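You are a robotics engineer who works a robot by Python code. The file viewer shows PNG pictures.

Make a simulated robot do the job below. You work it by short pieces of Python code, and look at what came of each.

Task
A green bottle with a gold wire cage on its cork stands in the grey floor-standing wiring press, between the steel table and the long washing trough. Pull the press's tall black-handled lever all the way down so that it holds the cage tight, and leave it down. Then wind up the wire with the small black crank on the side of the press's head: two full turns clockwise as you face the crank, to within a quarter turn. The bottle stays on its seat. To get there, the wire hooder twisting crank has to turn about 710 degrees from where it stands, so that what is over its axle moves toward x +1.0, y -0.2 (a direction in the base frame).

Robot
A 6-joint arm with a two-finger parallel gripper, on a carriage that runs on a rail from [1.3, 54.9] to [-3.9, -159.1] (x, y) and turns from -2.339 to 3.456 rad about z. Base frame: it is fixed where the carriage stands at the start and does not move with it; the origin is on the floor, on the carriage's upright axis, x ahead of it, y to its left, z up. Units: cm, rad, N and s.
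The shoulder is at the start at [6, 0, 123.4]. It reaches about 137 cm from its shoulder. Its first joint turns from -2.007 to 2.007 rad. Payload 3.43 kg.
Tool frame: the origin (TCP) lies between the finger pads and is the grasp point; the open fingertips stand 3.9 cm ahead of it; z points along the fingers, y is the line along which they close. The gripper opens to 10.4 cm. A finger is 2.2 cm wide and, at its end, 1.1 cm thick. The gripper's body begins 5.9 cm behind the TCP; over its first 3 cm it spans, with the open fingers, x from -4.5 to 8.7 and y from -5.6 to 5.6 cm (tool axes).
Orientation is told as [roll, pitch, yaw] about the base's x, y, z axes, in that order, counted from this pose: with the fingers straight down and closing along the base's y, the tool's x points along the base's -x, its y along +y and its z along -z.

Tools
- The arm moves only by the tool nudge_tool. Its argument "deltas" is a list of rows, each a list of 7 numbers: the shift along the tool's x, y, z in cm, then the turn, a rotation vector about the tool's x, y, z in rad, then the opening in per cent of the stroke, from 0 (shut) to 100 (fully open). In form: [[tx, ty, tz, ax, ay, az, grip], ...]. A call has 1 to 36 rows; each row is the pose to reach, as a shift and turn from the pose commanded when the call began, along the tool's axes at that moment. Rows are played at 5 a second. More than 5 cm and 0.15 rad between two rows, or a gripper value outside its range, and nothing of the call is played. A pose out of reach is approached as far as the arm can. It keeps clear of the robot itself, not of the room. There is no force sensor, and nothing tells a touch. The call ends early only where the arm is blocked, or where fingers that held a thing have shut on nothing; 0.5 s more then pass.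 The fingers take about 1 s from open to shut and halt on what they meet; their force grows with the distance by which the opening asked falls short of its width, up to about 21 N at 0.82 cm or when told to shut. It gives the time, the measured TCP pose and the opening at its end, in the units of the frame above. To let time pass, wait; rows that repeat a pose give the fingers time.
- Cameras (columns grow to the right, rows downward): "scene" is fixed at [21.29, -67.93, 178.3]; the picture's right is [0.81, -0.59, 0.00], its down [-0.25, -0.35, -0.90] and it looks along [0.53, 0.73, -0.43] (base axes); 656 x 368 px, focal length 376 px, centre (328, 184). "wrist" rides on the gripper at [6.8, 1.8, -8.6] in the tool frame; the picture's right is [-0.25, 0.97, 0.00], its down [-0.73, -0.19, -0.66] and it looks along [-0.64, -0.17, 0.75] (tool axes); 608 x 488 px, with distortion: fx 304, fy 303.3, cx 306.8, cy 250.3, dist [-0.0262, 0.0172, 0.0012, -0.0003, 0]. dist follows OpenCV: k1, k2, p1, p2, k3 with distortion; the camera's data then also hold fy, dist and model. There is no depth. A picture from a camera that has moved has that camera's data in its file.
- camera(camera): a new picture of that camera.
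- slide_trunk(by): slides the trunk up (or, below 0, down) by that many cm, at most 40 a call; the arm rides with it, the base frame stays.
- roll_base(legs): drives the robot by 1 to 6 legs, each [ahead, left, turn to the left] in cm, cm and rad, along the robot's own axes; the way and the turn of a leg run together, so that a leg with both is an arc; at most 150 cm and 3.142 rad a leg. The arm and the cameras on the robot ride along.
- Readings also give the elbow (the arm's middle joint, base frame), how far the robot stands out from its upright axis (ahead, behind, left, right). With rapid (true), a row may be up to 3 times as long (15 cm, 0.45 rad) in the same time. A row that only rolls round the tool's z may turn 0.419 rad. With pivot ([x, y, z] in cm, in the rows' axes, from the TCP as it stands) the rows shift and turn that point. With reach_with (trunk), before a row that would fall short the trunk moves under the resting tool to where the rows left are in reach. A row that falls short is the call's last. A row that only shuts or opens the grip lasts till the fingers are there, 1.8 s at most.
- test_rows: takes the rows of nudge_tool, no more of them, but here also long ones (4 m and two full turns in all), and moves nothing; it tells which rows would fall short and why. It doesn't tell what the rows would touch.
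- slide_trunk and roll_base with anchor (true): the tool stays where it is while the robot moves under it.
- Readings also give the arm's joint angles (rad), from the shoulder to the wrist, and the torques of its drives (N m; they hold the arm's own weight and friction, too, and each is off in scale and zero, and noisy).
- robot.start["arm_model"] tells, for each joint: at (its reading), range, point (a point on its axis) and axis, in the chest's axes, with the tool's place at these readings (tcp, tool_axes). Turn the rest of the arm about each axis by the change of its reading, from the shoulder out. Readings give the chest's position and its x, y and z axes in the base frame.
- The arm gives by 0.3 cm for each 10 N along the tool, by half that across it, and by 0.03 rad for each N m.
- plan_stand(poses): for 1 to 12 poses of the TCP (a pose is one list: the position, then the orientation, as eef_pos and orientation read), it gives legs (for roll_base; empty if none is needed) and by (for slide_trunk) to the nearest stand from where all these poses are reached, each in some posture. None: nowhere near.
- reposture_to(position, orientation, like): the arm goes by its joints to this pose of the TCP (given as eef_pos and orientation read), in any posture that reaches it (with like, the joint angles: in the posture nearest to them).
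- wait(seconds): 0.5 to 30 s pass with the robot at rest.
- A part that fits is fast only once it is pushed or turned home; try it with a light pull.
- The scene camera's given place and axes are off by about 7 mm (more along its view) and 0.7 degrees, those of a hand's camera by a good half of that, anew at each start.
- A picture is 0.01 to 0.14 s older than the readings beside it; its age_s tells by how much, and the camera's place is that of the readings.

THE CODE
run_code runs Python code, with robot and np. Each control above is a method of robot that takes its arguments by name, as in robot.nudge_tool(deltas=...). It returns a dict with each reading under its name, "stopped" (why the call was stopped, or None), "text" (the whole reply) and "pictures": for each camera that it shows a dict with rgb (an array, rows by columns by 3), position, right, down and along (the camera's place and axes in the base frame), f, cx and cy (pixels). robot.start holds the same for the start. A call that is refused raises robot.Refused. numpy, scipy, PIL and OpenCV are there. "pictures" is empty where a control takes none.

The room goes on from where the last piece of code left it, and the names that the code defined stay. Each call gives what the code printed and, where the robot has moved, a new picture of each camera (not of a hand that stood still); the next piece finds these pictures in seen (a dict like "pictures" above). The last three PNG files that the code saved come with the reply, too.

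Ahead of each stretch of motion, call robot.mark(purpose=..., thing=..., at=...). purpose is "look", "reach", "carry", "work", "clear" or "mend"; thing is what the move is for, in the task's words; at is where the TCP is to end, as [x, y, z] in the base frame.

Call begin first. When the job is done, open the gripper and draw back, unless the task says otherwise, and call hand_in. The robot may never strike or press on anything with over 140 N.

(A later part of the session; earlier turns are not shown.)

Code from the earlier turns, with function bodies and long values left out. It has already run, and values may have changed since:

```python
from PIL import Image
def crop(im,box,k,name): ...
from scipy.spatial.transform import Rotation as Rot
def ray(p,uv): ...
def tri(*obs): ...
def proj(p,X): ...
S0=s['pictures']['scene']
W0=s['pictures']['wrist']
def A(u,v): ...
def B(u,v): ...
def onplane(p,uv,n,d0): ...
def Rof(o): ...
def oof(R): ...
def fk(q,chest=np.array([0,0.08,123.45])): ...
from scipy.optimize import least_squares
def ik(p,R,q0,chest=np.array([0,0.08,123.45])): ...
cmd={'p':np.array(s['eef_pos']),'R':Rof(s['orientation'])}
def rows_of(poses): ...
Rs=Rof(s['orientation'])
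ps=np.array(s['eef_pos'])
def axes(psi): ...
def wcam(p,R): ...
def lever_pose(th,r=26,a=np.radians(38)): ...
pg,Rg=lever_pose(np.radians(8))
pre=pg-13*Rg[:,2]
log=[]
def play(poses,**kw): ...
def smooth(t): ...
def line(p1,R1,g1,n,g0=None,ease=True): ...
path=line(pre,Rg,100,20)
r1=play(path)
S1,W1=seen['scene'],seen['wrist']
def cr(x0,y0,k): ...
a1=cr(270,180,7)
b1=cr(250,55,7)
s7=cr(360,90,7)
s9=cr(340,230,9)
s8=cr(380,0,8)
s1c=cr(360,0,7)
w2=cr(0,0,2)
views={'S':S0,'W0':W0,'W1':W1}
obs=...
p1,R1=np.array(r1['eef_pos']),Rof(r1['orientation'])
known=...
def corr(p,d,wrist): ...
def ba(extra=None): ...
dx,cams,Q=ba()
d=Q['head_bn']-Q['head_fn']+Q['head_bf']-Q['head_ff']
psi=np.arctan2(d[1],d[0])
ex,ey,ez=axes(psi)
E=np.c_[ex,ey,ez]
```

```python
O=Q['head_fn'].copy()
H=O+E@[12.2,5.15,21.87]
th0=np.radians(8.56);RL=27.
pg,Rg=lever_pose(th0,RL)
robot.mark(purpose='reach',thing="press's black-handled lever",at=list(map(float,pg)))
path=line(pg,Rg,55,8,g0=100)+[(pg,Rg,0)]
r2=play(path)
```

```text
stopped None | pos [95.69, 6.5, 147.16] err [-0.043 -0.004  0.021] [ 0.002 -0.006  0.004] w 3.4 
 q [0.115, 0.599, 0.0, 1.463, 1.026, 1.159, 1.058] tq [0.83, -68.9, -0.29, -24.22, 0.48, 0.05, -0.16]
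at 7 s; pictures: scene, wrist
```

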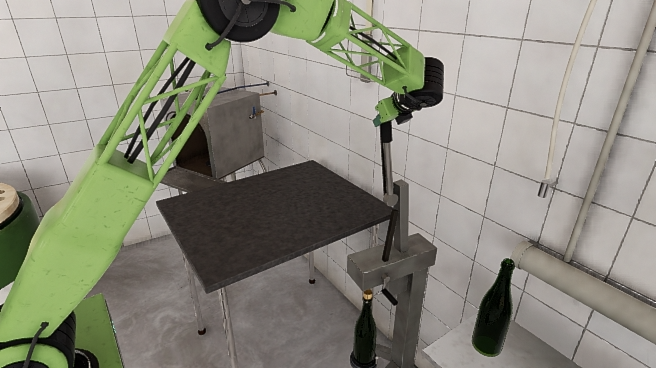

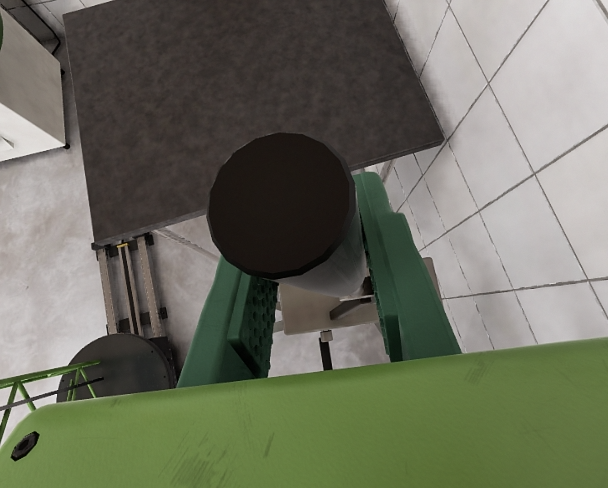

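```python
S2,W2=seen['scene'],seen['wrist']
c=robot.camera(camera='wrist');print(c['text'][:300])
def arc(t0,t1,n,g=0,ease=False):
    return [(*lever_pose(np.radians(t0+(t1-t0)*(smooth(u) if ease else u)),RL),g) for u in np.linspace(0,1,n+1)[1:]]
robot.mark(purpose='work',thing="press's black-handled lever",at=list(map(float,lever_pose(np.radians(90),RL)[0])))
r3=play(arc(8.56,50,13))
c=robot.camera(camera='scene');crop(c['pictures']['scene']['rgb'],(340,230,450,368),8,'a.png');crop(S2['rgb'],(340,230,450,368),8,'b.png')
```

```text
taken
stopped None | pos [79.14, 9.22, 137.94] err [-0.147  0.026  0.145] [ 0.     0.001 -0.004] w 3.45 
 q [0.094, 0.44, 0.0, 2.176, 1.899, 0.918, -0.442] tq [-0.33, -49.88, -0.34, -16.7, -0.16, 0.71, -0.47]
at 10 s; pictures: scene, wrist, a.png, b.png
```

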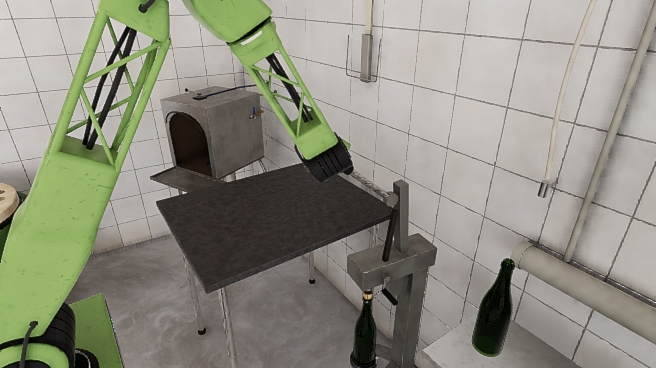

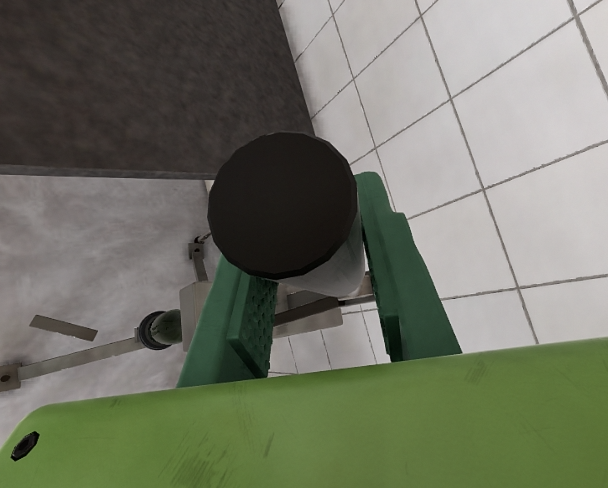

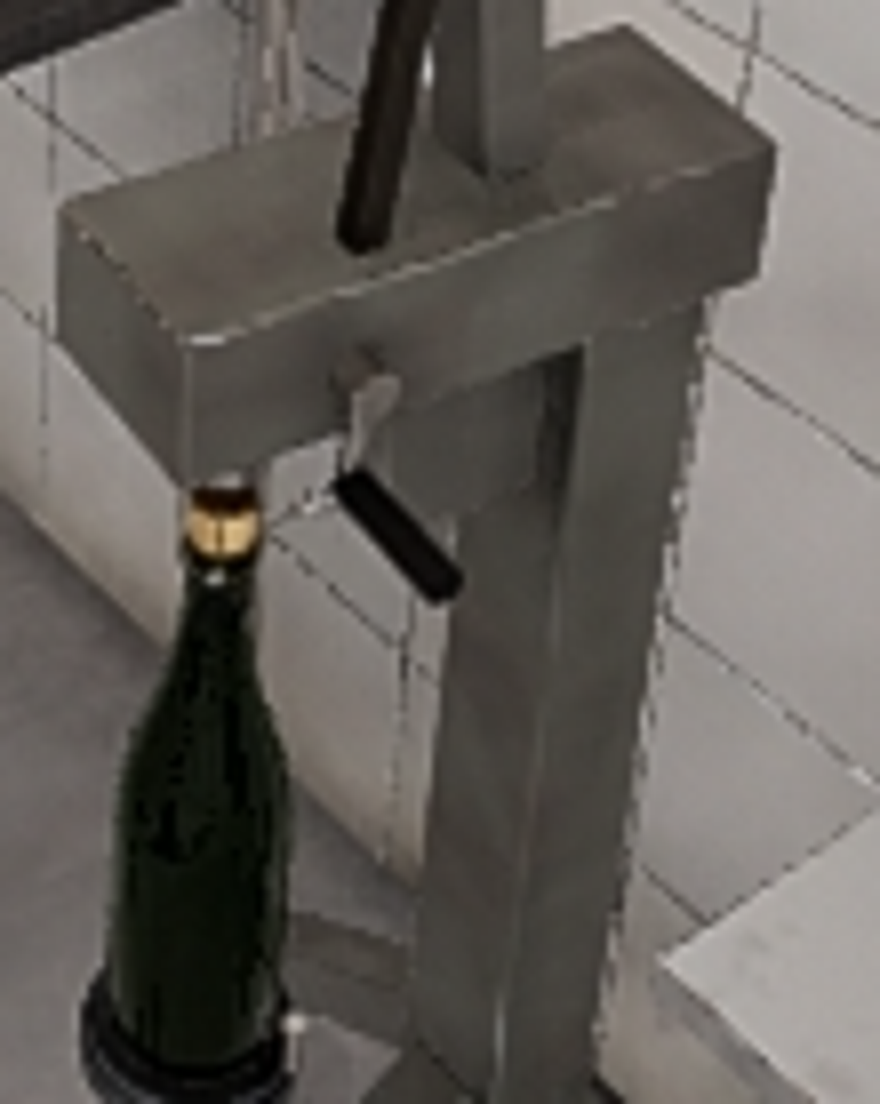

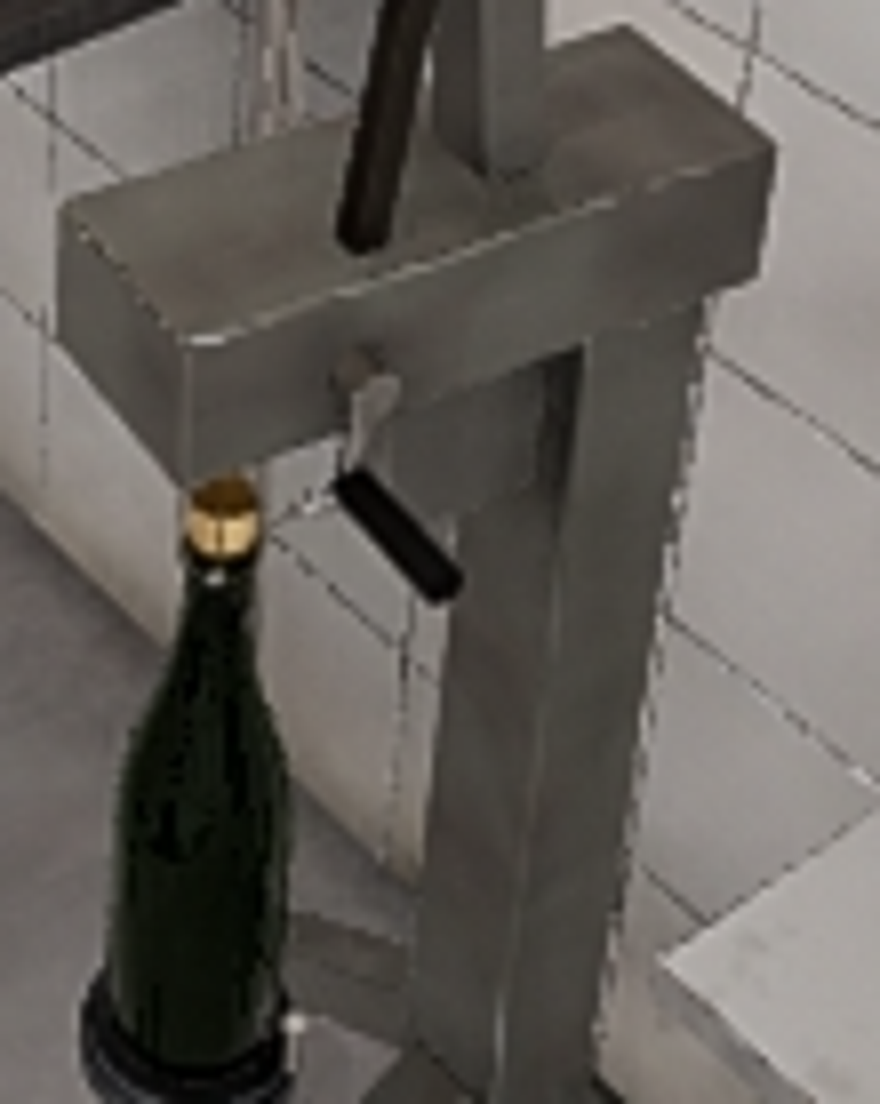

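```python
def avg(cam,n=6):
    ps_=[robot.camera(camera=cam)['pictures'][cam] for _ in range(n)]
    p=dict(ps_[-1]);p['rgb']=np.mean([x['rgb'] for x in ps_],0);return p
S3=avg('scene');W3=seen['wrist']
def side(ims,box,k,name,gam=1):
    out=[np.array(Image.fromarray((255*(np.asarray(im)/255.)**gam).astype(np.uint8)).crop(box).resize(((box[2]-box[0])*k,(box[3]-box[1])*k),Image.BICUBIC)) for im in ims]
    Image.fromarray(np.hstack(out)).save(name)
Sa=np.mean([S0['rgb'],S1['rgb'],S2['rgb']],0)
side([Sa,S3['rgb']],(355,280,385,310),20,'a.png',.7)
print(np.c_[np.arange(286,301),Sa[286:301,367:369].mean(1),S3['rgb'][286:301,367:369].mean(1)].round())
```

```text
[[286.  78.  75.  68.  78.  75.  69.]
 [287.  80.  76.  69.  79.  76.  70.]
 [288.  85.  78.  68.  79.  75.  69.]
 [289.  90.  76.  58. 108. 103.  98.]
 [290.  69.  49.  22. 128. 121. 115.]
 [291.  68.  46.  14.  41.  30.  22.]
 [292.  66.  43.  12.  24.  10.   0.]
 [293.  60.  38.   7.  35.  17.   2.]
 [294.  94.  70.  35.  94.  72.  42.]
 [295. 175. 148. 105. 175. 148. 106.]
 [296. 170. 141.  92. 169. 140.  92.]
 [297. 162. 132.  84. 161. 131.  83.]
 [298. 167. 141.  99. 165. 139.  98.]
 [299.  87.  71.  41.  85.  69.  40.]
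 [300.  25.  20.   6.  26.  20.   6.]]
at 10 s; pictures: a.png
```

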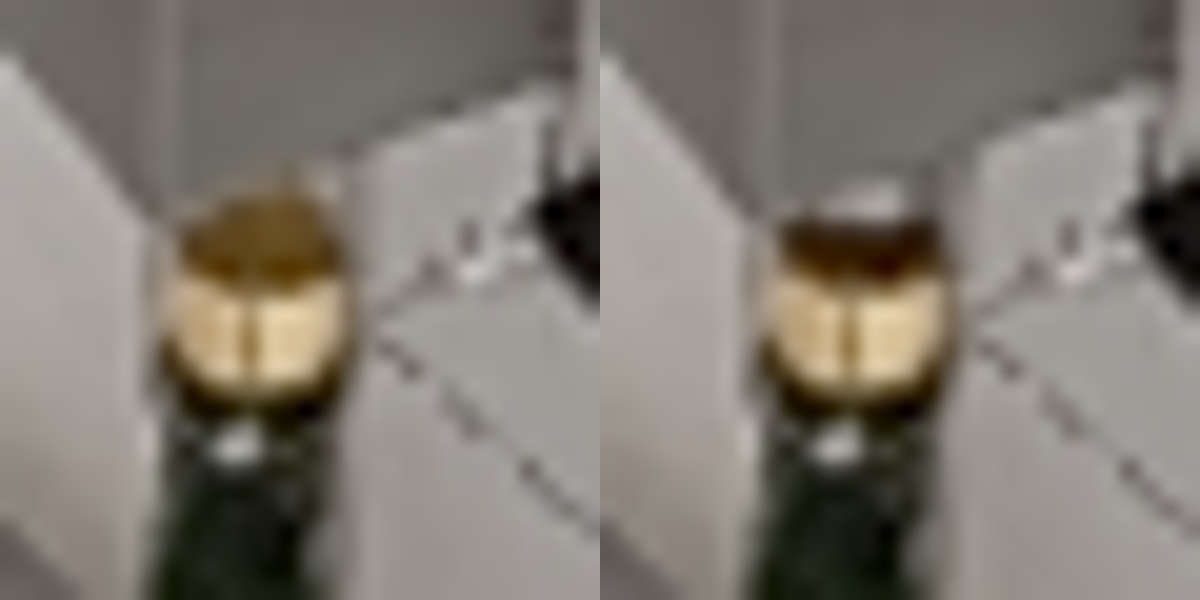

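```python
print(onplane(cams['S'],(367.5,291.3),ey,ey@O+5.19))
def ang(r):
    v=E.T@(np.array(r['eef_pos'])-H);return np.degrees(np.arctan2(-v[0],v[2])),np.hypot(v[0],v[2]),v[1]
r4=play(arc(50,64,7));print(ang(r4))
S4=avg('scene')
side([S3['rgb'],S4['rgb']],(355,280,385,310),20,'a.png',.7)
print(np.c_[np.arange(286,301),S3['rgb'][286:301,367:369].mean(1),S4['rgb'][286:301,367:369].mean(1)].round())
```

```text
[93.22   6.955 84.425]
stopped None | pos [75.59, 9.75, 132.36] err [-0.159 -0.022  0.084] [-0.004  0.003 -0.007] w 3.45 
 q [0.089, 0.517, 0.0, 2.344, 2.175, 1.122, -0.962] tq [2.19, -50.98, -0.34, -13.31, 0.04, 0.72, -0.35]
(np.float64(63.982990594708795), np.float64(27.175024939170452), np.float64(-0.047810682344306216))
[[286.  78.  75.  69.  78.  75.  70.]
 [287.  79.  76.  70.  78.  76.  70.]
 [288.  79.  75.  69.  79.  76.  70.]
 [289. 108. 103.  98. 111. 106. 100.]
 [290. 128. 121. 115. 127. 121. 116.]
 [291.  41.  30.  22. 128. 121. 116.]
 [292.  24.  10.   0. 119. 111. 104.]
 [293.  35.  17.   2.  36.  23.   9.]
 [294.  94.  72.  42.  89.  69.  41.]
 [295. 175. 148. 106. 173. 147. 106.]
 [296. 169. 140.  92. 168. 139.  91.]
 [297. 161. 131.  83. 161. 131.  83.]
 [298. 165. 139.  98. 166. 141.  99.]
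 [299.  85.  69.  40.  86.  71.  41.]
 [300.  26.  20.   6.  26.  20.   6.]]
at 12 s; pictures: scene, wrist, a.png
```

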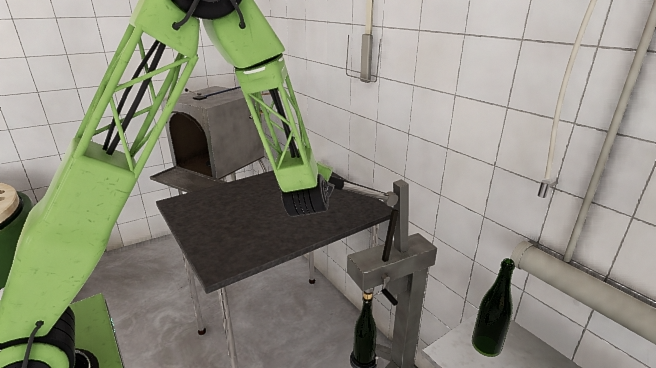

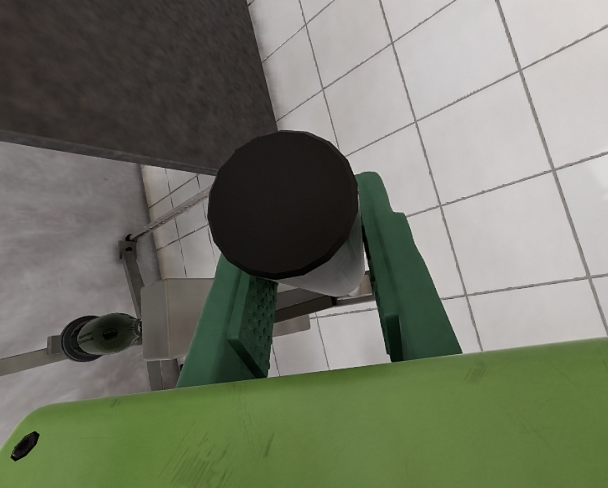

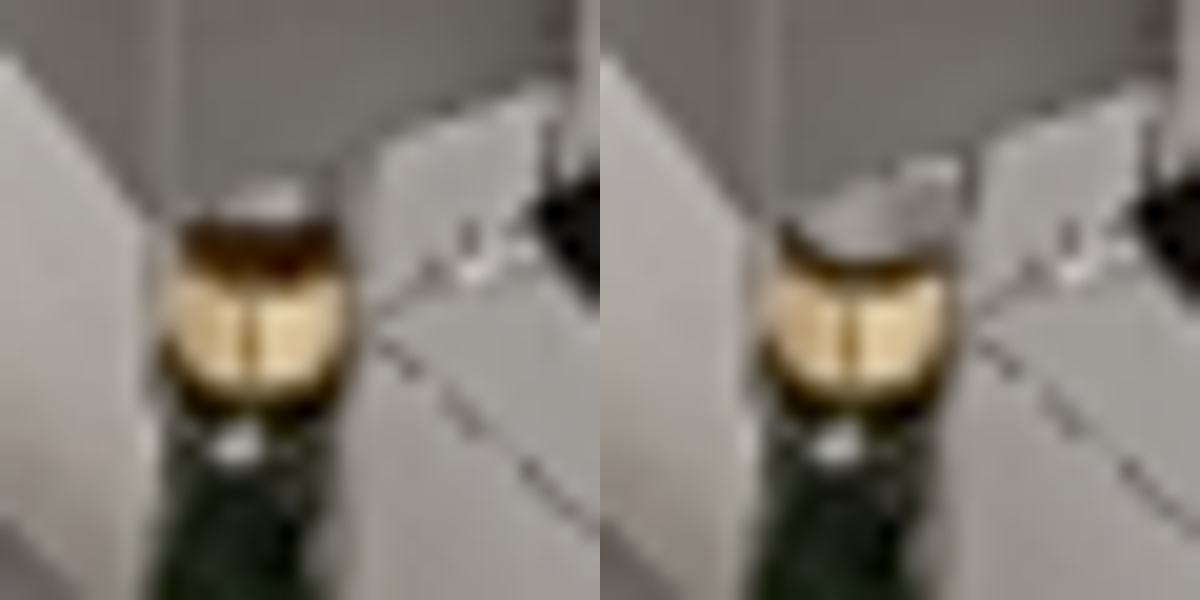

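```python
th=64
for i in range(6):
    r5=play(arc(th,th+2.5,2));th+=2.5;a=ang(r5);print(th,a)
    if r5['stopped'] or np.radians(th-a[0])*RL>0.28 or r5['width']>3.6: break
S5=avg('scene')
side([S4['rgb'],S5['rgb']],(355,280,385,310),20,'a.png',.7)
```

```text
stopped None | pos [75.05, 9.86, 131.33] err [-0.213  0.008  0.124] [-0.003  0.003  0.   ] w 3.45 
 q [0.089, 0.538, 0.0, 2.368, 2.204, 1.173, -1.045] tq [2.41, -52.6, -0.46, -12.81, 0.36, 0.29, -0.44]
66.5 (np.float64(66.43845234696398), np.float64(27.24311311983197), np.float64(-0.026422058135091873))
stopped None | pos [74.62, 9.96, 130.12] err [-0.203  0.036  0.004] [-0.003  0.002 -0.004] w 3.45 
 q [0.087, 0.562, 0.0, 2.389, 2.234, 1.223, -1.124] tq [5.43, -52.26, -0.17, -13.21, 0.69, 0.39, -0.34]
69.0 (np.float64(69.14734040192262), np.float64(27.193601173423318), np.float64(0.0028543109747912803))
stopped None | pos [74.19, 9.95, 129.15] err [-0.24  -0.038  0.143] [-0.003  0.004 -0.003] w 3.45 
 q [0.086, 0.588, 0.0, 2.41, 2.262, 1.276, -1.199] tq [2.19, -53.2, -0.56, -11.33, 0.12, 0.67, -0.38]
71.5 (np.float64(71.36910158484783), np.float64(27.26386542772174), np.float64(-0.07642669305428577))
stopped None | pos [73.88, 10.16, 128.03] err [-0.205  0.115  0.148] [-0.003  0.005  0.002] w 3.45 
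 q [0.087, 0.616, 0.0, 2.426, 2.274, 1.33, -1.271] tq [3.43, -56.93, -0.07, -13.36, 0.61, 1.13, -0.27]
74.0 (np.float64(73.82934347035453), np.float64(27.253204111631952), np.float64(0.08077788229004745))
stopped None | pos [73.64, 10.15, 126.82] err [-0.149  0.057  0.077] [-0.002  0.004 -0.001] w 3.45 
 q [0.086, 0.648, 0.0, 2.442, 2.292, 1.386, -1.342] tq [1.43, -57.26, -0.26, -11.52, 0.7, 0.77, -0.4]
76.5 (np.float64(76.41907132128604), np.float64(27.169900340217527), np.float64(0.03216736399551249))
stopped None | pos [73.27, 10.23, 125.8] err [-0.272  0.097  0.208] [-0.002  0.007 -0.002] w 3.45 
 q [0.086, 0.675, 0.0, 2.454, 2.304, 1.44, -1.408] tq [3.41, -60.3, 0.01, -12.57, 0.79, 1.03, -0.29]
79.0 (np.float64(78.68524844519675), np.float64(27.31924197701352), np.float64(0.051391445446058344))
at 17 s; pictures: scene, wrist, a.png
```

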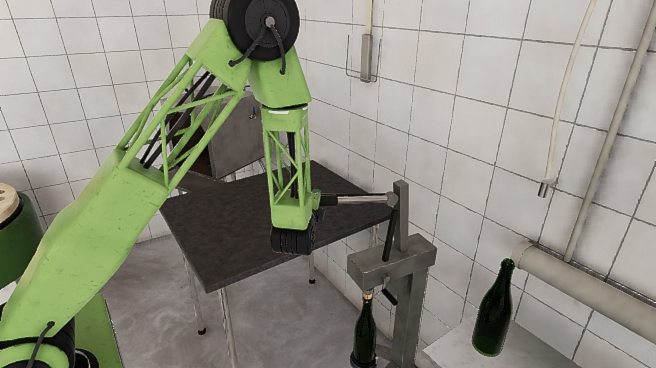

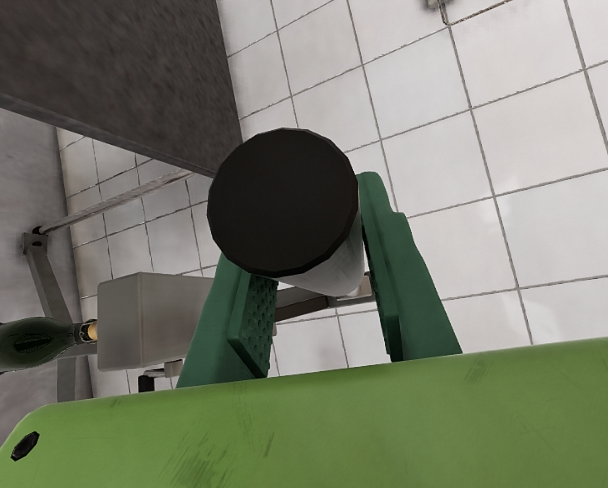

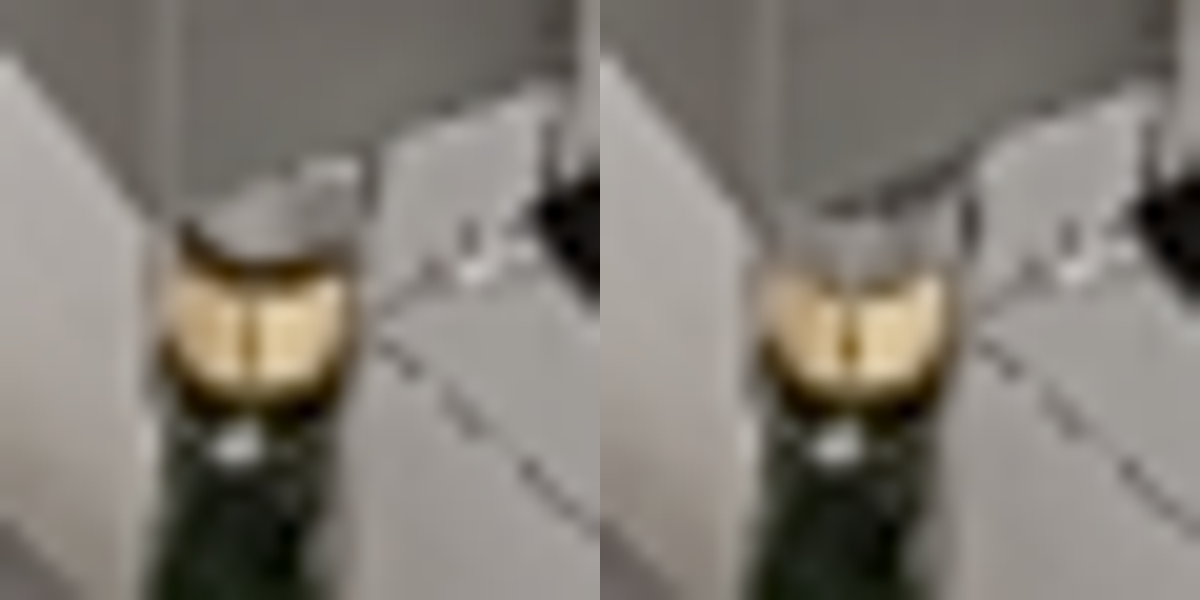

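```python
RL=27.3
for i in range(5):
    r5=play(arc(th,th+2.7,2));th+=2.7;a=ang(r5);print(th,a)
    if r5['stopped'] or np.radians(th-a[0])*RL>0.3 or r5['width']>3.6: break
S6=avg('scene')
side([S5['rgb'],S6['rgb']],(355,280,385,310),20,'a.png',.7)
```

```text
stopped None | pos [73.38, 10.12, 125.17] err [ 0.341 -0.096  0.789] [ 0.007  0.008 -0.005] w 3.47 
 q [0.082, 0.7, 0.0, 2.461, 2.314, 1.492, -1.459] tq [-0.41, -33.01, 0.08, 7.08, -1.71, -5.85, -0.59]
81.7 (np.float64(79.94003885637586), np.float64(27.078271276763676), np.float64(-0.039409330688691936))
at 18 s; pictures: scene, wrist, a.png
```

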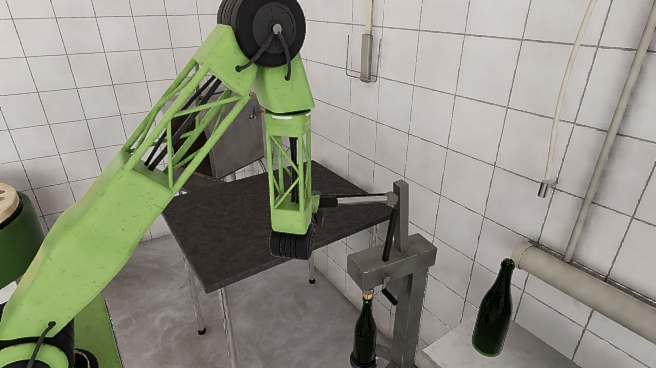

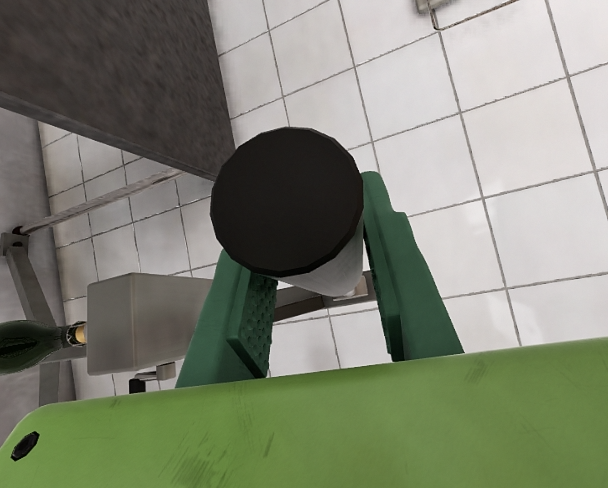

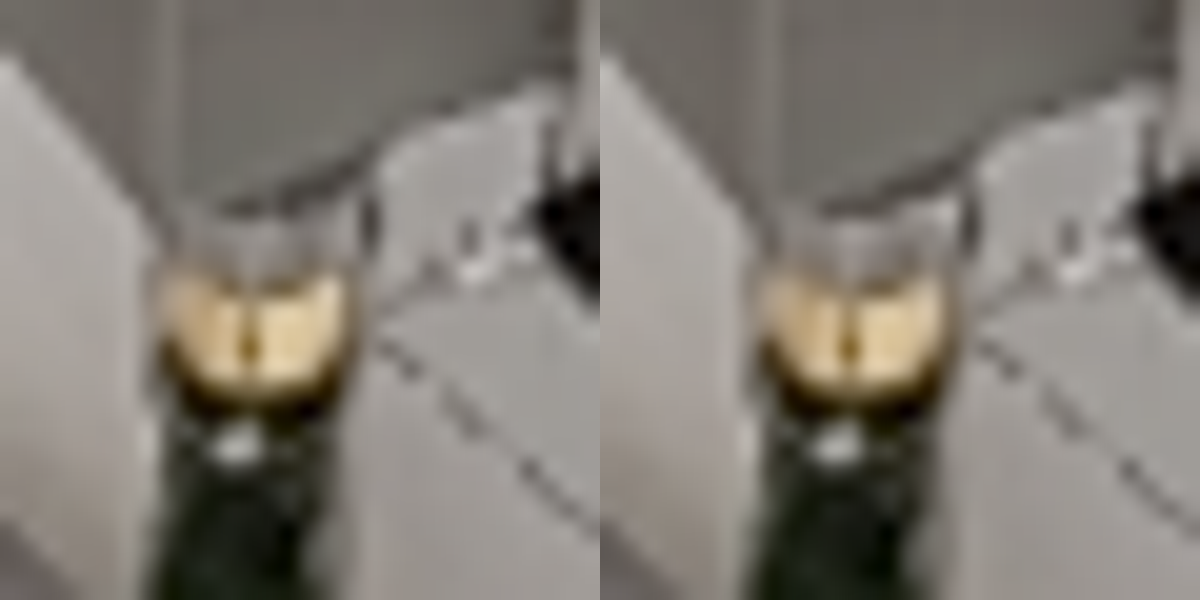

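```python
W6=seen['wrist']
pe,Re=lever_pose(np.radians(80.0),27.25)
robot.mark(purpose='clear',thing="press's black-handled lever",at=list(map(float,pe)))
r6=play([(pe,Re,30),(pe,Re,68)])
S7=avg('scene');W7=avg('wrist',3)
side([S6['rgb'],S7['rgb']],(310,180,410,310),6,'a.png',.7)
p2,R2=np.array(r2['eef_pos']),Rof(r2['orientation'])
print(R2.T@(onplane(corr(W2,dx[6:],1),(355,175),R2[:,0],R2[:,0]@p2+1.1)-p2),Rs.T@(onplane(cams['W0'],(432,143),Rs[:,0],Rs[:,0]@ps+1.1)-ps))
```

```text
stopped None | pos [73.28, 10.39, 125.1] err [ 0.065  0.203 -0.072] [-0.003 -0.    -0.004] w 7.09 
 q [0.084, 0.693, 0.0, 2.459, 2.309, 1.468, -1.442] tq [1.27, -59.39, -0.46, -6.59, -0.34, 1.06, -0.36]
[1.1   1.782 2.861] [1.1  5.42 3.54]
at 19 s; pictures: scene, wrist, a.png
```

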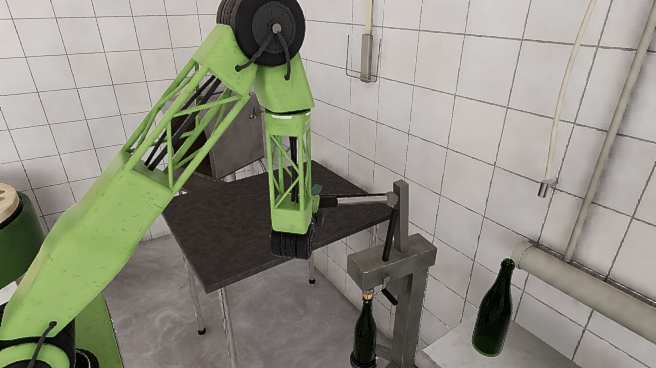

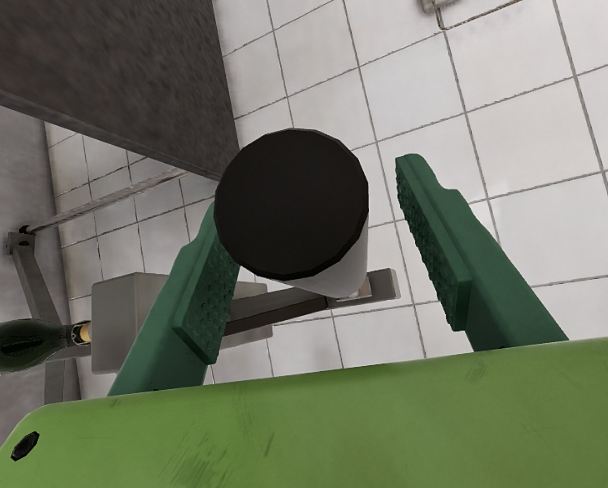

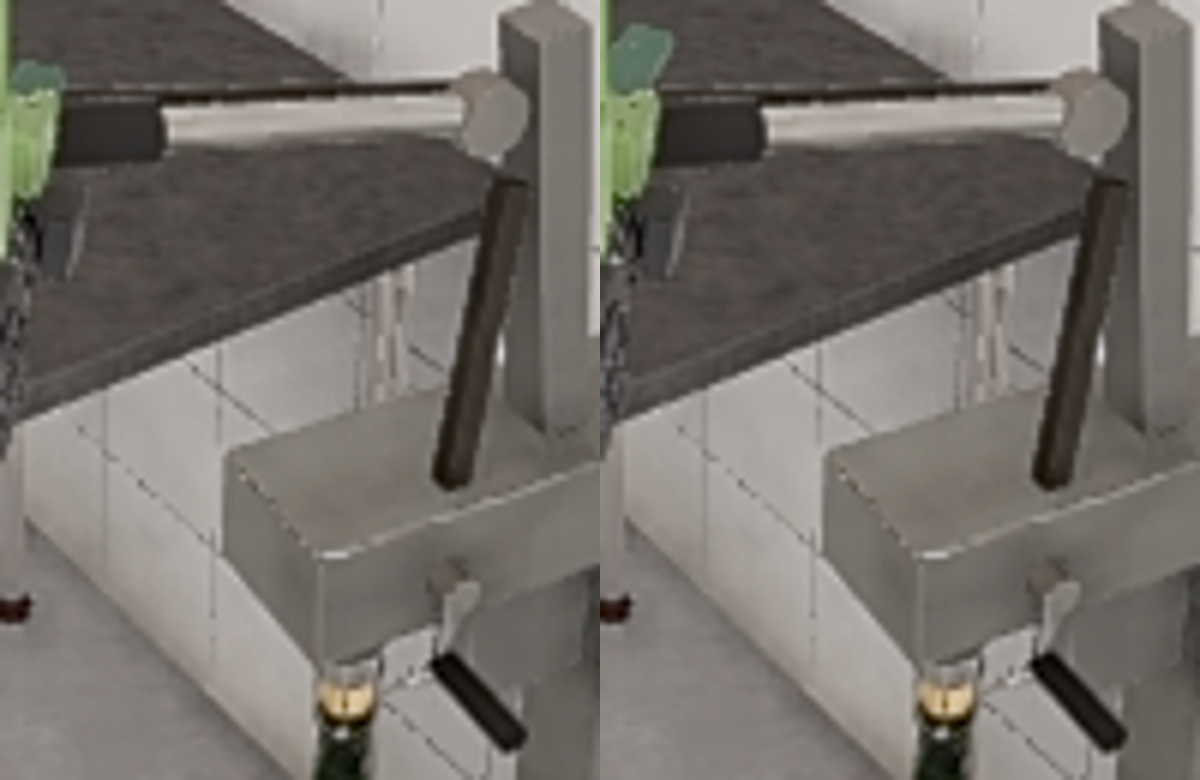

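```python
_,Rc=lever_pose(np.radians(80),a=np.radians(48))
G=O+E@[6.96,-6.9,-8.16]
prec=G-10*Rc[:,2]
B0=cmd['p'].copy();B1=B0-12*ey;B2=O+E@[-12,-15,24];B3=prec
rv=Rot.from_matrix(Rc@cmd['R'].T).as_rotvec()
path=[]
for t in np.linspace(0,1,21)[1:]:
    u=smooth(t);p=(1-u)**3*B0+3*u*(1-u)**2*B1+3*u*u*(1-u)*B2+u**3*B3
    path.append((p,Rot.from_rotvec(rv*u).as_matrix()@cmd['R'],68-18*max(0,(u-.4)/.6)))
q=np.array(r6['joint angles'])
for p,R,g in path[::2]:
    q,_=ik(p,R,q);pts=fk(q)[2];print(E.T@(p-O),round(g),E.T@(pts[5]-O),E.T@(pts[4]-O),q)
print(max(np.linalg.norm(np.diff([p for p,_,_ in path],axis=0),axis=1)))
t=robot.test_rows(deltas=rows_of(path))['text'];print(t)
if 'every row' in t:
    robot.mark(purpose='reach',thing='small black crank',at=list(map(float,G)))
    r7=play(path)
```

```text
[-14.636   4.89   26.601] 68 [-27.663 -11.995  28.899] [-27.294 -11.974  60.176] [ 0.091  0.694 -0.     2.459  2.3    1.472 -1.442]
[-14.605   3.007  26.567] 68 [-27.788 -13.754  28.892] [-27.277 -13.739  60.167] [ 0.125  0.694  0.     2.464  2.276  1.473 -1.446]
[-14.419  -0.171  26.313] 68 [-27.874 -16.707  28.687] [-27.159 -16.726  59.957] [ 0.182  0.698 -0.     2.467  2.236  1.474 -1.454]
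[-13.866  -3.948  25.408] 68 [-27.675 -20.181  27.844] [-26.662 -20.274  59.106] [ 0.249  0.714 -0.     2.46   2.191  1.476 -1.465]
[-12.716  -7.631  23.217] 67 [-26.921 -23.507  25.722] [-25.338 -23.749  56.96 ] [ 0.311  0.756  0.     2.437  2.157  1.482 -1.484]
[-10.814 -10.642  19.15 ] 63 [-25.422 -26.136  21.727] [-22.877 -26.635  52.898] [ 0.354  0.831 -0.     2.393  2.142  1.495 -1.514]
[ -8.196 -12.633  13.065] 58 [-23.182 -27.751  15.708] [-19.483 -28.552  46.757] [ 0.374  0.938  0.     2.325  2.149  1.513 -1.549]
[ -5.18  -13.573   5.628] 55 [-20.488 -28.354   8.328] [-15.914 -29.345  39.255] [ 0.374  1.061 -0.     2.231  2.172  1.529 -1.575]
[ -2.382 -13.743  -1.551] 52 [-17.93  -28.263   1.192] [-13.064 -29.266  32.073] [ 0.364  1.173 -0.     2.128  2.199  1.536 -1.582]
[ -0.61  -13.62   -6.203] 50 [-16.292 -27.992  -3.437] [-11.511 -28.931  27.46 ] [ 0.355  1.243 -0.     2.055  2.217  1.535 -1.579]
4.117080563000434
would fall short: row 13, 14, 15 (row 13: the arm would meet the robot's body; short by 1.1 cm and 0.0 rad; another posture of the arm reaches the last pose; with reach_with the robot looks for a place from which the rows are in reach)
at 19 s; pictures: scene, wrist
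```

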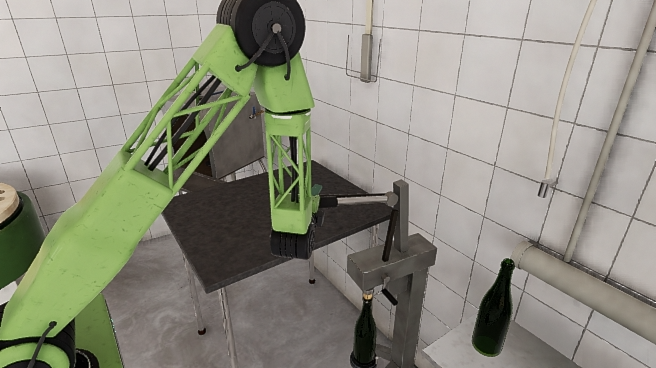

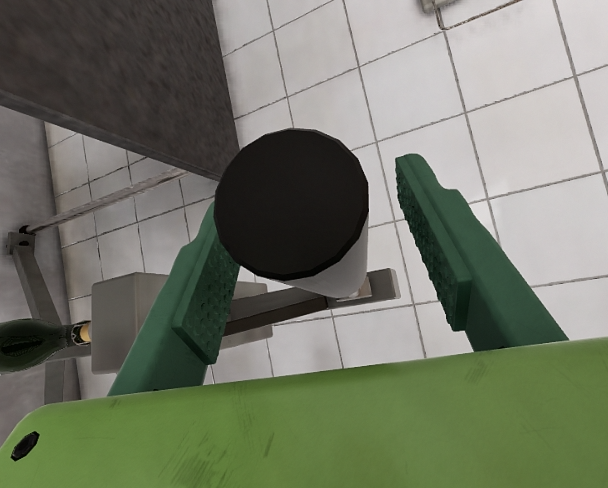

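```python
Cc=O+E@[7.68,-6.9,-3.51];RC=4.7
def crank_p(ph): return Cc+RC*(-np.cos(np.radians(ph))*ez-np.sin(np.radians(ph))*ex)
print(robot.plan_stand(poses=[list(map(float,np.r_[p,oof(Rc)])) for p in [prec]+[crank_p(a) for a in range(0,360,45)]])['text'])
for a in (0,90,180,270):
    print(a,robot.test_rows(deltas=rows_of(path[:10]+[(crank_p(a),Rc,50)]))['text'])
for dz in (5,10,15,20,25,30):
    print(dz,robot.test_rows(deltas=rows_of(path[:8]+[(prec+dz*ez,Rc,50)]+[(crank_p(a)+dz*ez,Rc,50) for a in range(0,361,30)]))['text'])
```

```text
legs: []
by: 0.0
0 every row is in reach
90 every row is in reach
180 every row is in reach
270 every row is in reach
5 every row is in reach
10 every row is in reach
15 every row is in reach
20 every row is in reach
25 every row is in reach
30 every row is in reach
at 19 s; pictures: scene, wrist
```

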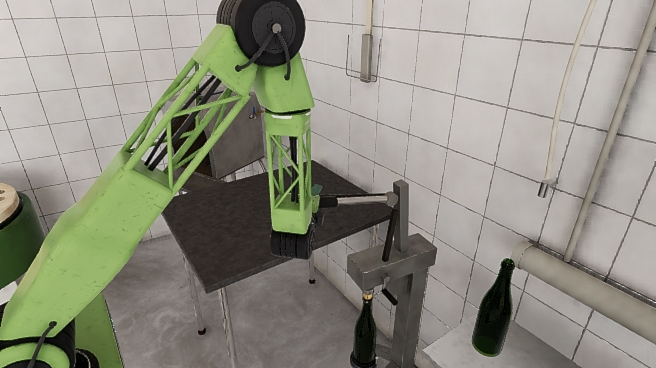

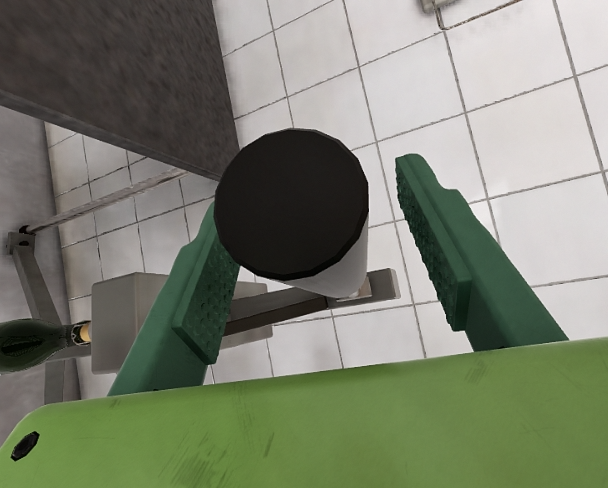

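```python
prec=G-9*Rc[:,2]
B1=B0-12*ey;B2=O+E@[-7,-12,24];B3=prec
path=[]
for t in np.linspace(0,1,21)[1:]:
    u=smooth(t);p=(1-u)**3*B0+3*u*(1-u)**2*B1+3*u*u*(1-u)*B2+u**3*B3
    path.append((p,Rot.from_rotvec(rv*u).as_matrix()@cmd['R'],68-18*max(0,(u-.4)/.6)))
for p,R,g in path[:10]: print(E.T@(p-O),round(Re[:,1]@(p-B0),2))
t=robot.test_rows(deltas=rows_of(path+[(G,Rc,50)]+[(crank_p(a),Rc,0) for a in range(30,361,30)]))['text'];print(t)
if 'every row' in t:
    robot.mark(purpose='reach',thing='small black crank',at=list(map(float,G)))
    r7=play(path);print(r7['text'])
```

```text
[-14.635   4.89   26.601] -0.0
[-14.618   4.158  26.595] -0.0
[-14.553   3.038  26.567] -0.02
[-14.397   1.625  26.488] -0.07
[-14.107   0.017  26.313] -0.19
[-13.647  -1.694  25.978] -0.44
[-12.994  -3.42   25.405] -0.89
[-12.142  -5.09   24.51 ] -1.63
[-11.101  -6.644  23.207] -2.73
[-9.896 -8.04  21.426] -4.27
every row is in reach
stopped None | pos [85.4, -9.94, 91.76] err [0.29  0.131 0.189] [-0.003  0.001  0.001] w 5.16 
 q [0.337, 1.251, 0.0, 2.032, 2.236, 1.525, -1.566] tq [1.78, -80.8, -0.14, -2.84, -0.33, 0.98, -0.34]
time_s: 23.0
eef_pos: [85.4, -9.94, 91.76]
orientation: [1.438, 0.114, -1.007]
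width: 5.16
joint angles: [0.337, 1.251, 0.0, 2.032, 2.236, 1.525, -1.566]
joint torques: [1.78, -80.8, -0.14, -2.84, -0.33, 0.98, -0.34]
elbow: [69.21, -22.19, 140.75]
joints allow a turn about the tool's z of: [4.538, -1.396]
trunk travel left (down, up): [-84.9, 14.1]
robot x, y, heading: [0.15, 0.09, -0.002]
stands out: [88.9, 29.0, 78.2, 182.4]
chest position: [0.14, 0.01, 123.4]
chest axes: [[1.0, 0.0, 0.0], [0.0, 1.0, -0.0001], [0.0, 0.0001, 1.0]]
at 23 s; pictures: scene, wrist
```

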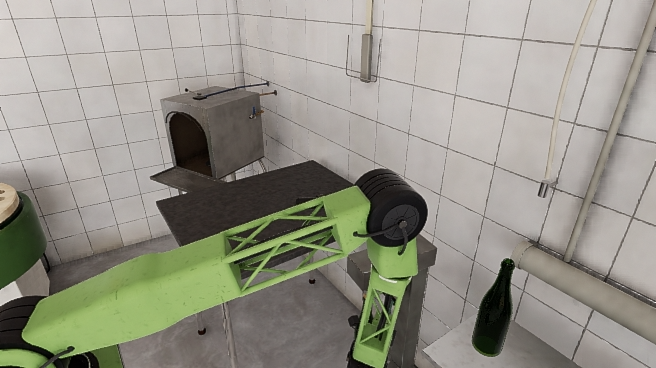

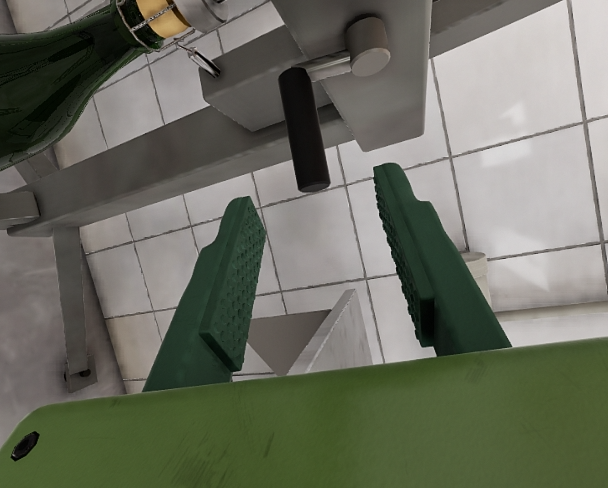

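```python
W8=avg('wrist',4)
side([W8['rgb']],(260,0,440,200),6,'a.png',.7)
side([W8['rgb']],(100,0,260,110),7,'b.png',.7)
side([W6['rgb']],(60,260,220,400),7,'c.png',.8)
```

```text
at 23 s; pictures: a.png, b.png, c.png
```

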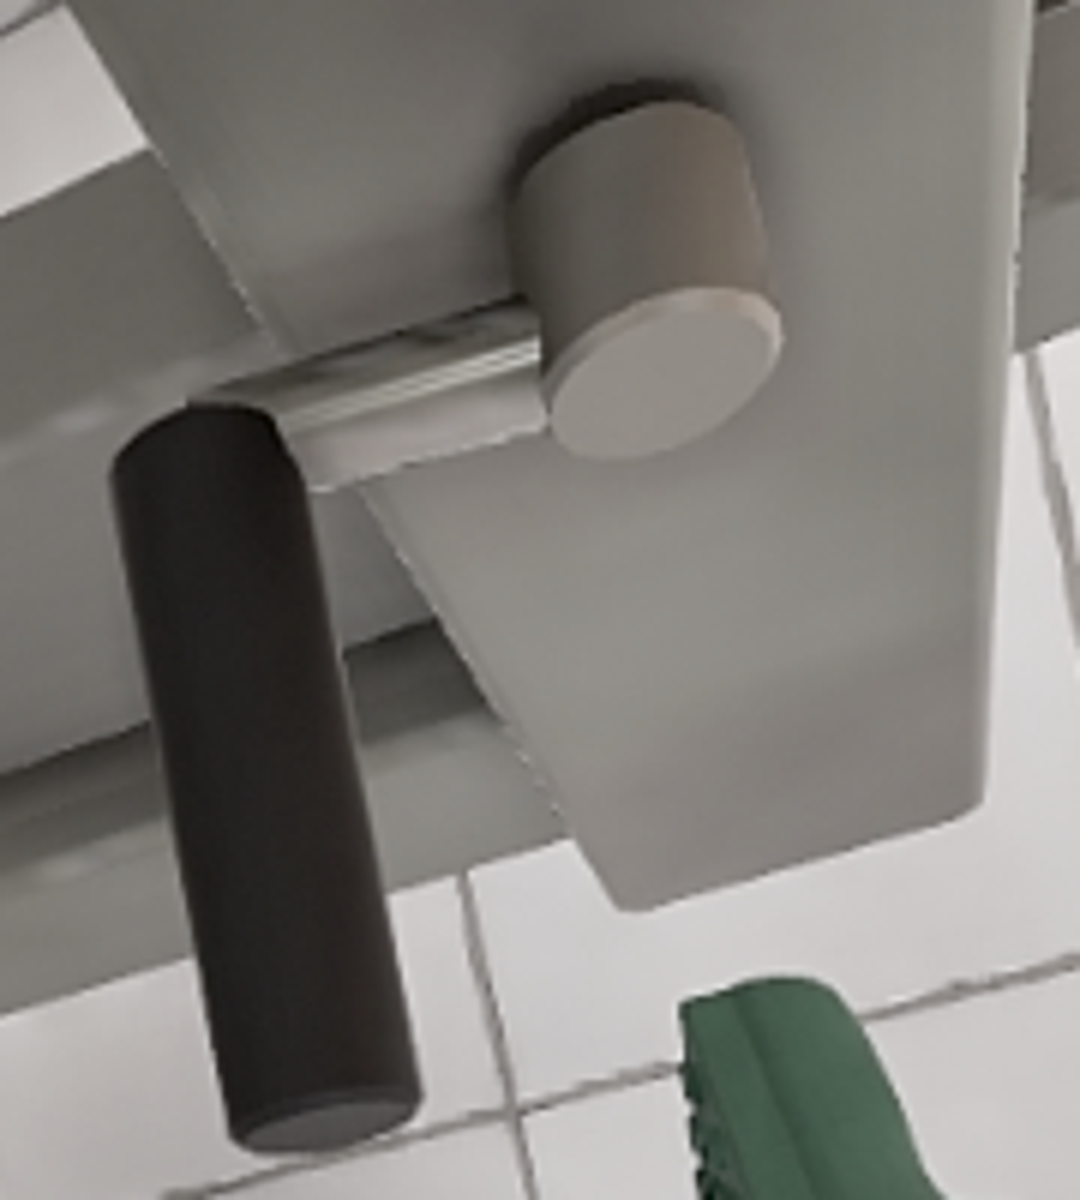

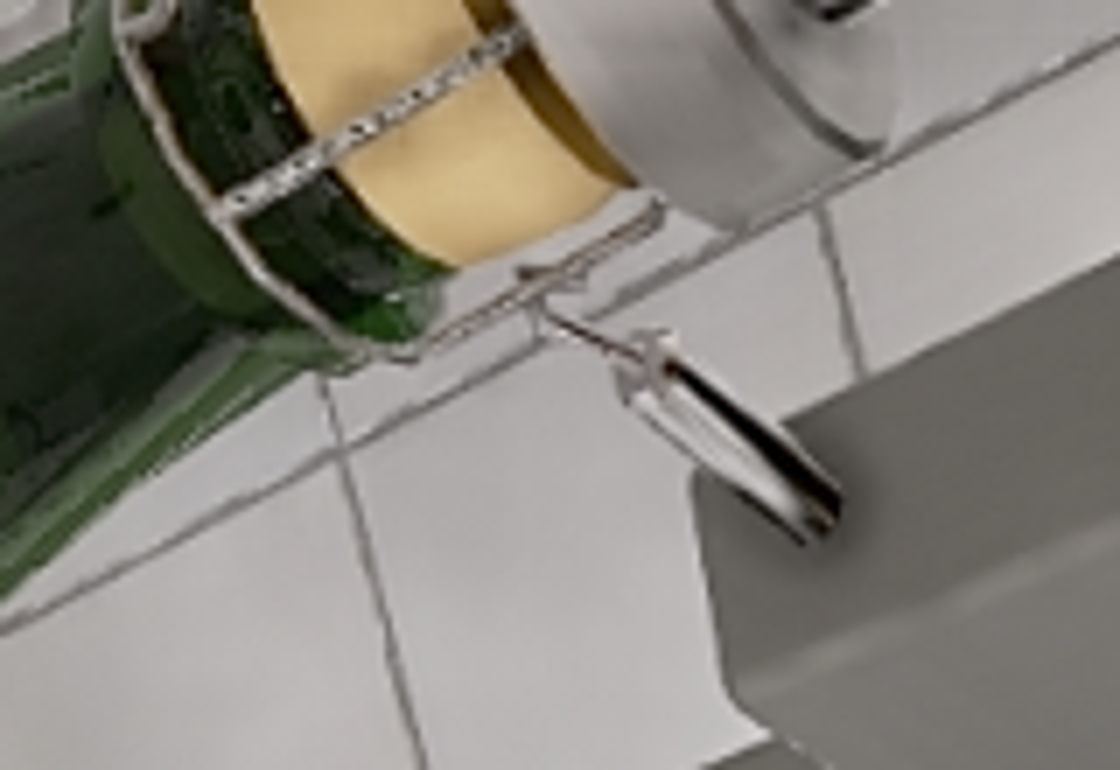

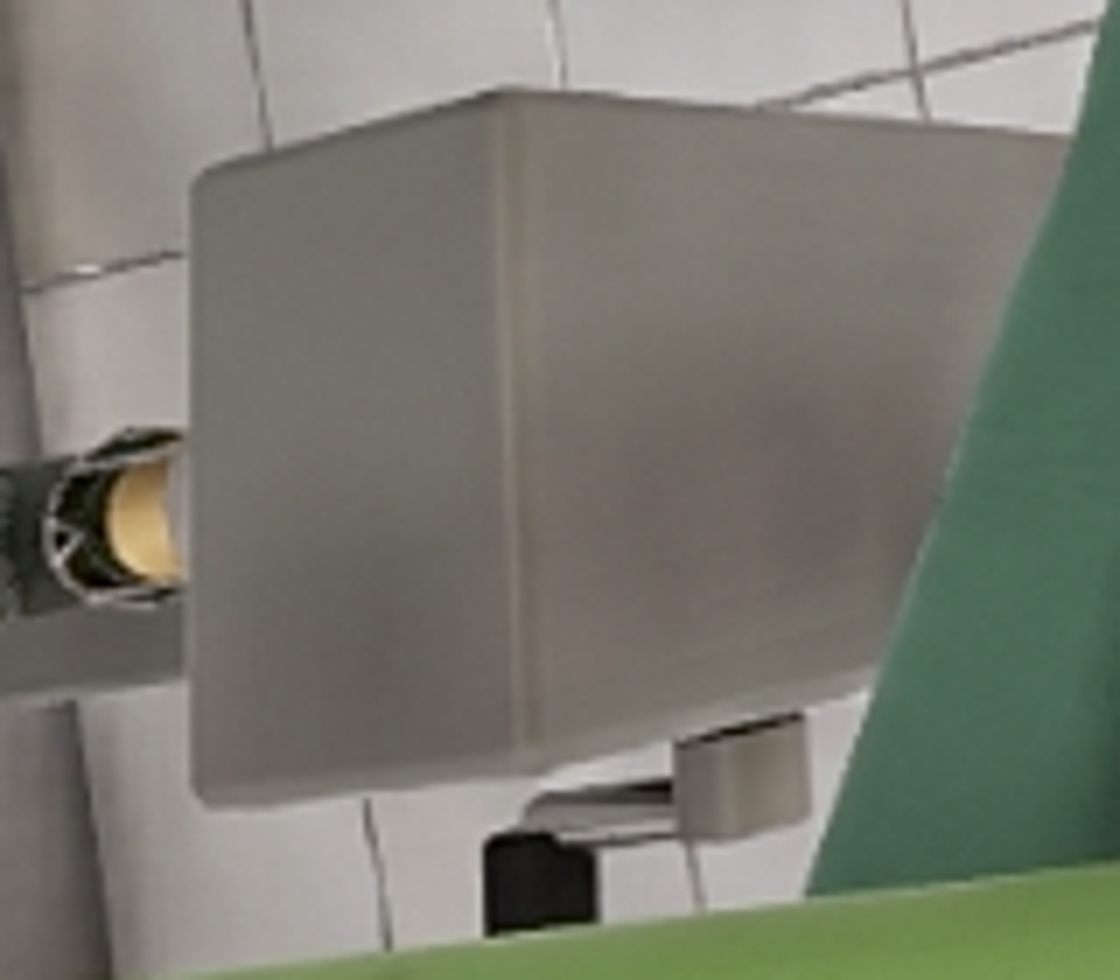

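```python
a8=cr(260,0,6);c6=cr(60,260,7)
views['W8']=W8;views['W6']=W6;views['W2']=W2
obs['crtip']['W8']=a8(327,1122);obs['crhub']['W8']=a8(663,380);obs['head_bn']['W8']=a8(985,808)
obs['head_ff']['W6']=c6(513,90);obs['head_fn']['W6']=c6(527,752);obs['crhub']['W6']=c6(743,830)
obs['htop']['W2']=(281.5,205.5);obs['tab_nf']['W2']=(94,242);obs['tab_nb']['W2']=(443.5,139)
obs['crbase']={'W8':a8(205,462),'W6':c6(541,838),'W1':a1(385,762),'S':s9(393,540)}
def extra(Q):
    d=Q['head_bn']-Q['head_fn'];d[2]=0;d/=np.linalg.norm(d);v=Q['crtip']-Q['crbase']
    return [v@d/.03,v[2]/.03]
dx,cams,Q=ba(extra)
d=Q['head_bn']-Q['head_fn']+Q['head_bf']-Q['head_ff'];print(np.arctan2(d[1],d[0]))
for k in Q: print(k,E.T@(Q[k]-O))
v=E.T@(Q['crtip']-Q['crhub']);print(v,np.hypot(v[0],v[2]),np.degrees(np.arctan2(-v[0],-v[2])))
```

```text
cost 40.61980220200843 scene [-0.307  0.485  0.122 -0.014  0.     0.004] wrist [-0.08  -0.014 -0.225  0.006 -0.009 -0.004]
head_ff [88.618 13.075 98.549] [0.1  0.1  0.11] {'S': [0.4, -0.4], 'W0': [0.7, -0.0], 'W1': [0.3, 0.1], 'W6': [-0.4, 0.3]}
head_fn [86.834  2.866 98.487] [0.09 0.09 0.11] {'S': [-0.1, 0.6], 'W0': [0.9, 0.5], 'W1': [-0.3, -0.2], 'W6': [0.2, 0.3]}
head_bn [116.839  -2.256  98.552] [0.11 0.08 0.08] {'S': [-0.1, -0.3], 'W0': [-1.1, -0.2], 'W1': [0.4, 0.3], 'W8': [-0.2, -0.5]}
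head_bf [118.593   8.037  98.526] [0.15 0.15 0.14] {'S': [0.0, -0.1], 'W1': [-0.0, 0.0]}
hub [ 99.57    4.766 120.383] [0.11 0.12 0.24] {'S': [0.2, 0.2], 'W0': [0.3, -0.0], 'W1': [0.0, 0.1]}
post_ff [102.127   7.373 124.854] [0.12 0.13 0.2 ] {'S': [0.2, -0.6], 'W1': [-0.1, 0.1]}
post_bf [105.351   6.906 124.93 ] [0.12 0.13 0.21] {'S': [-0.2, 0.7], 'W1': [0.1, -0.1]}
post_bn [104.659   3.269 124.93 ] [0.12 0.11 0.2 ] {'S': [-0.3, 0.6], 'W1': [0.2, -0.0]}
post_fn [101.462   3.788 124.849] [0.11 0.12 0.2 ] {'S': [-0.1, -0.7], 'W1': [-0.0, 0.1]}
crtip [92.19  -7.135 90.332] [0.1  0.07 0.1 ] {'S': [-0.0, -0.1], 'W0': [-0.5, -0.7], 'W1': [0.3, 0.2], 'W8': [0.2, -0.2]}
crhub [94.005 -0.98  94.784] [0.1  0.07 0.09] {'S': [0.1, 0.5], 'W0': [0.1, -0.4], 'W1': [0.2, 0.3], 'W8': [-0.1, -0.1], 'W6': [0.4, -0.1]}
htop [ 95.015   6.487 152.276] [0.11 0.09 0.13] {'S': [0.2, -0.1], 'W1': [-1.3, -0.0], 'W2': [0.3, -0.0]}
tab_nf [46.453 38.287 88.437] [0.24 0.32 0.35] {'S': [-0.1, -0.3], 'W1': [-1.5, 3.4], 'W2': [1.2, -1.0]}
tab_nb [137.115  35.619  88.422] [0.27 0.25 0.37] {'W0': [-0.2, 0.5], 'W1': [-1.2, -0.2], 'W2': [0.3, 0.1]}
b2top [105.808 -31.635 116.096] [0.26 0.12 0.31] {'S': [-0.2, 0.1], 'W0': [-0.1, 0.2]}
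shelf [ 89.616 -21.3    84.498] [0.21 0.15 0.43] {'S': [0.3, -0.0], 'W0': [0.1, -0.2]}
crbase [93.341 -0.374 90.339] [0.1  0.08 0.1 ] {'W8': [0.1, 0.4], 'W6': [-0.6, -1.0], 'W1': [-0.2, -0.1], 'S': [0.1, 0.2]}
[[-0.1, 0.6], [-0.3, 0.1], [-0.2, -0.8], [-1.1, -0.4], [-10.8, 0.7], [-4.0, -2.9]]
-0.1678042644059528
head_ff [ 0.099 10.487 -0.021]
head_fn [-0.013  0.124 -0.083]
head_bn [30.425 -0.088 -0.018]
head_bf [30.495 10.353 -0.044]
hub [12.248  4.055 21.813]
post_ff [14.351  7.04  26.284]
post_bf [17.609  7.099 26.36 ]
post_bn [17.513  3.399 26.36 ]
post_fn [14.273  3.394 26.279]
crtip [ 6.887 -8.882 -8.238]
crhub [ 7.684 -2.514 -3.786]
htop [ 7.475  5.018 53.706]
tab_nf [-45.583  28.561 -10.133]
tab_nb [ 44.321  40.564 -10.148]
b2top [ 24.281 -30.862  17.526]
shelf [  6.633 -23.276 -14.072]
crbase [ 6.931 -2.023 -8.231]
[-0.798 -6.368 -4.453] 4.523561925583692 10.158157672922233
at 23 s; pictures: none, as the robot has not moved
```

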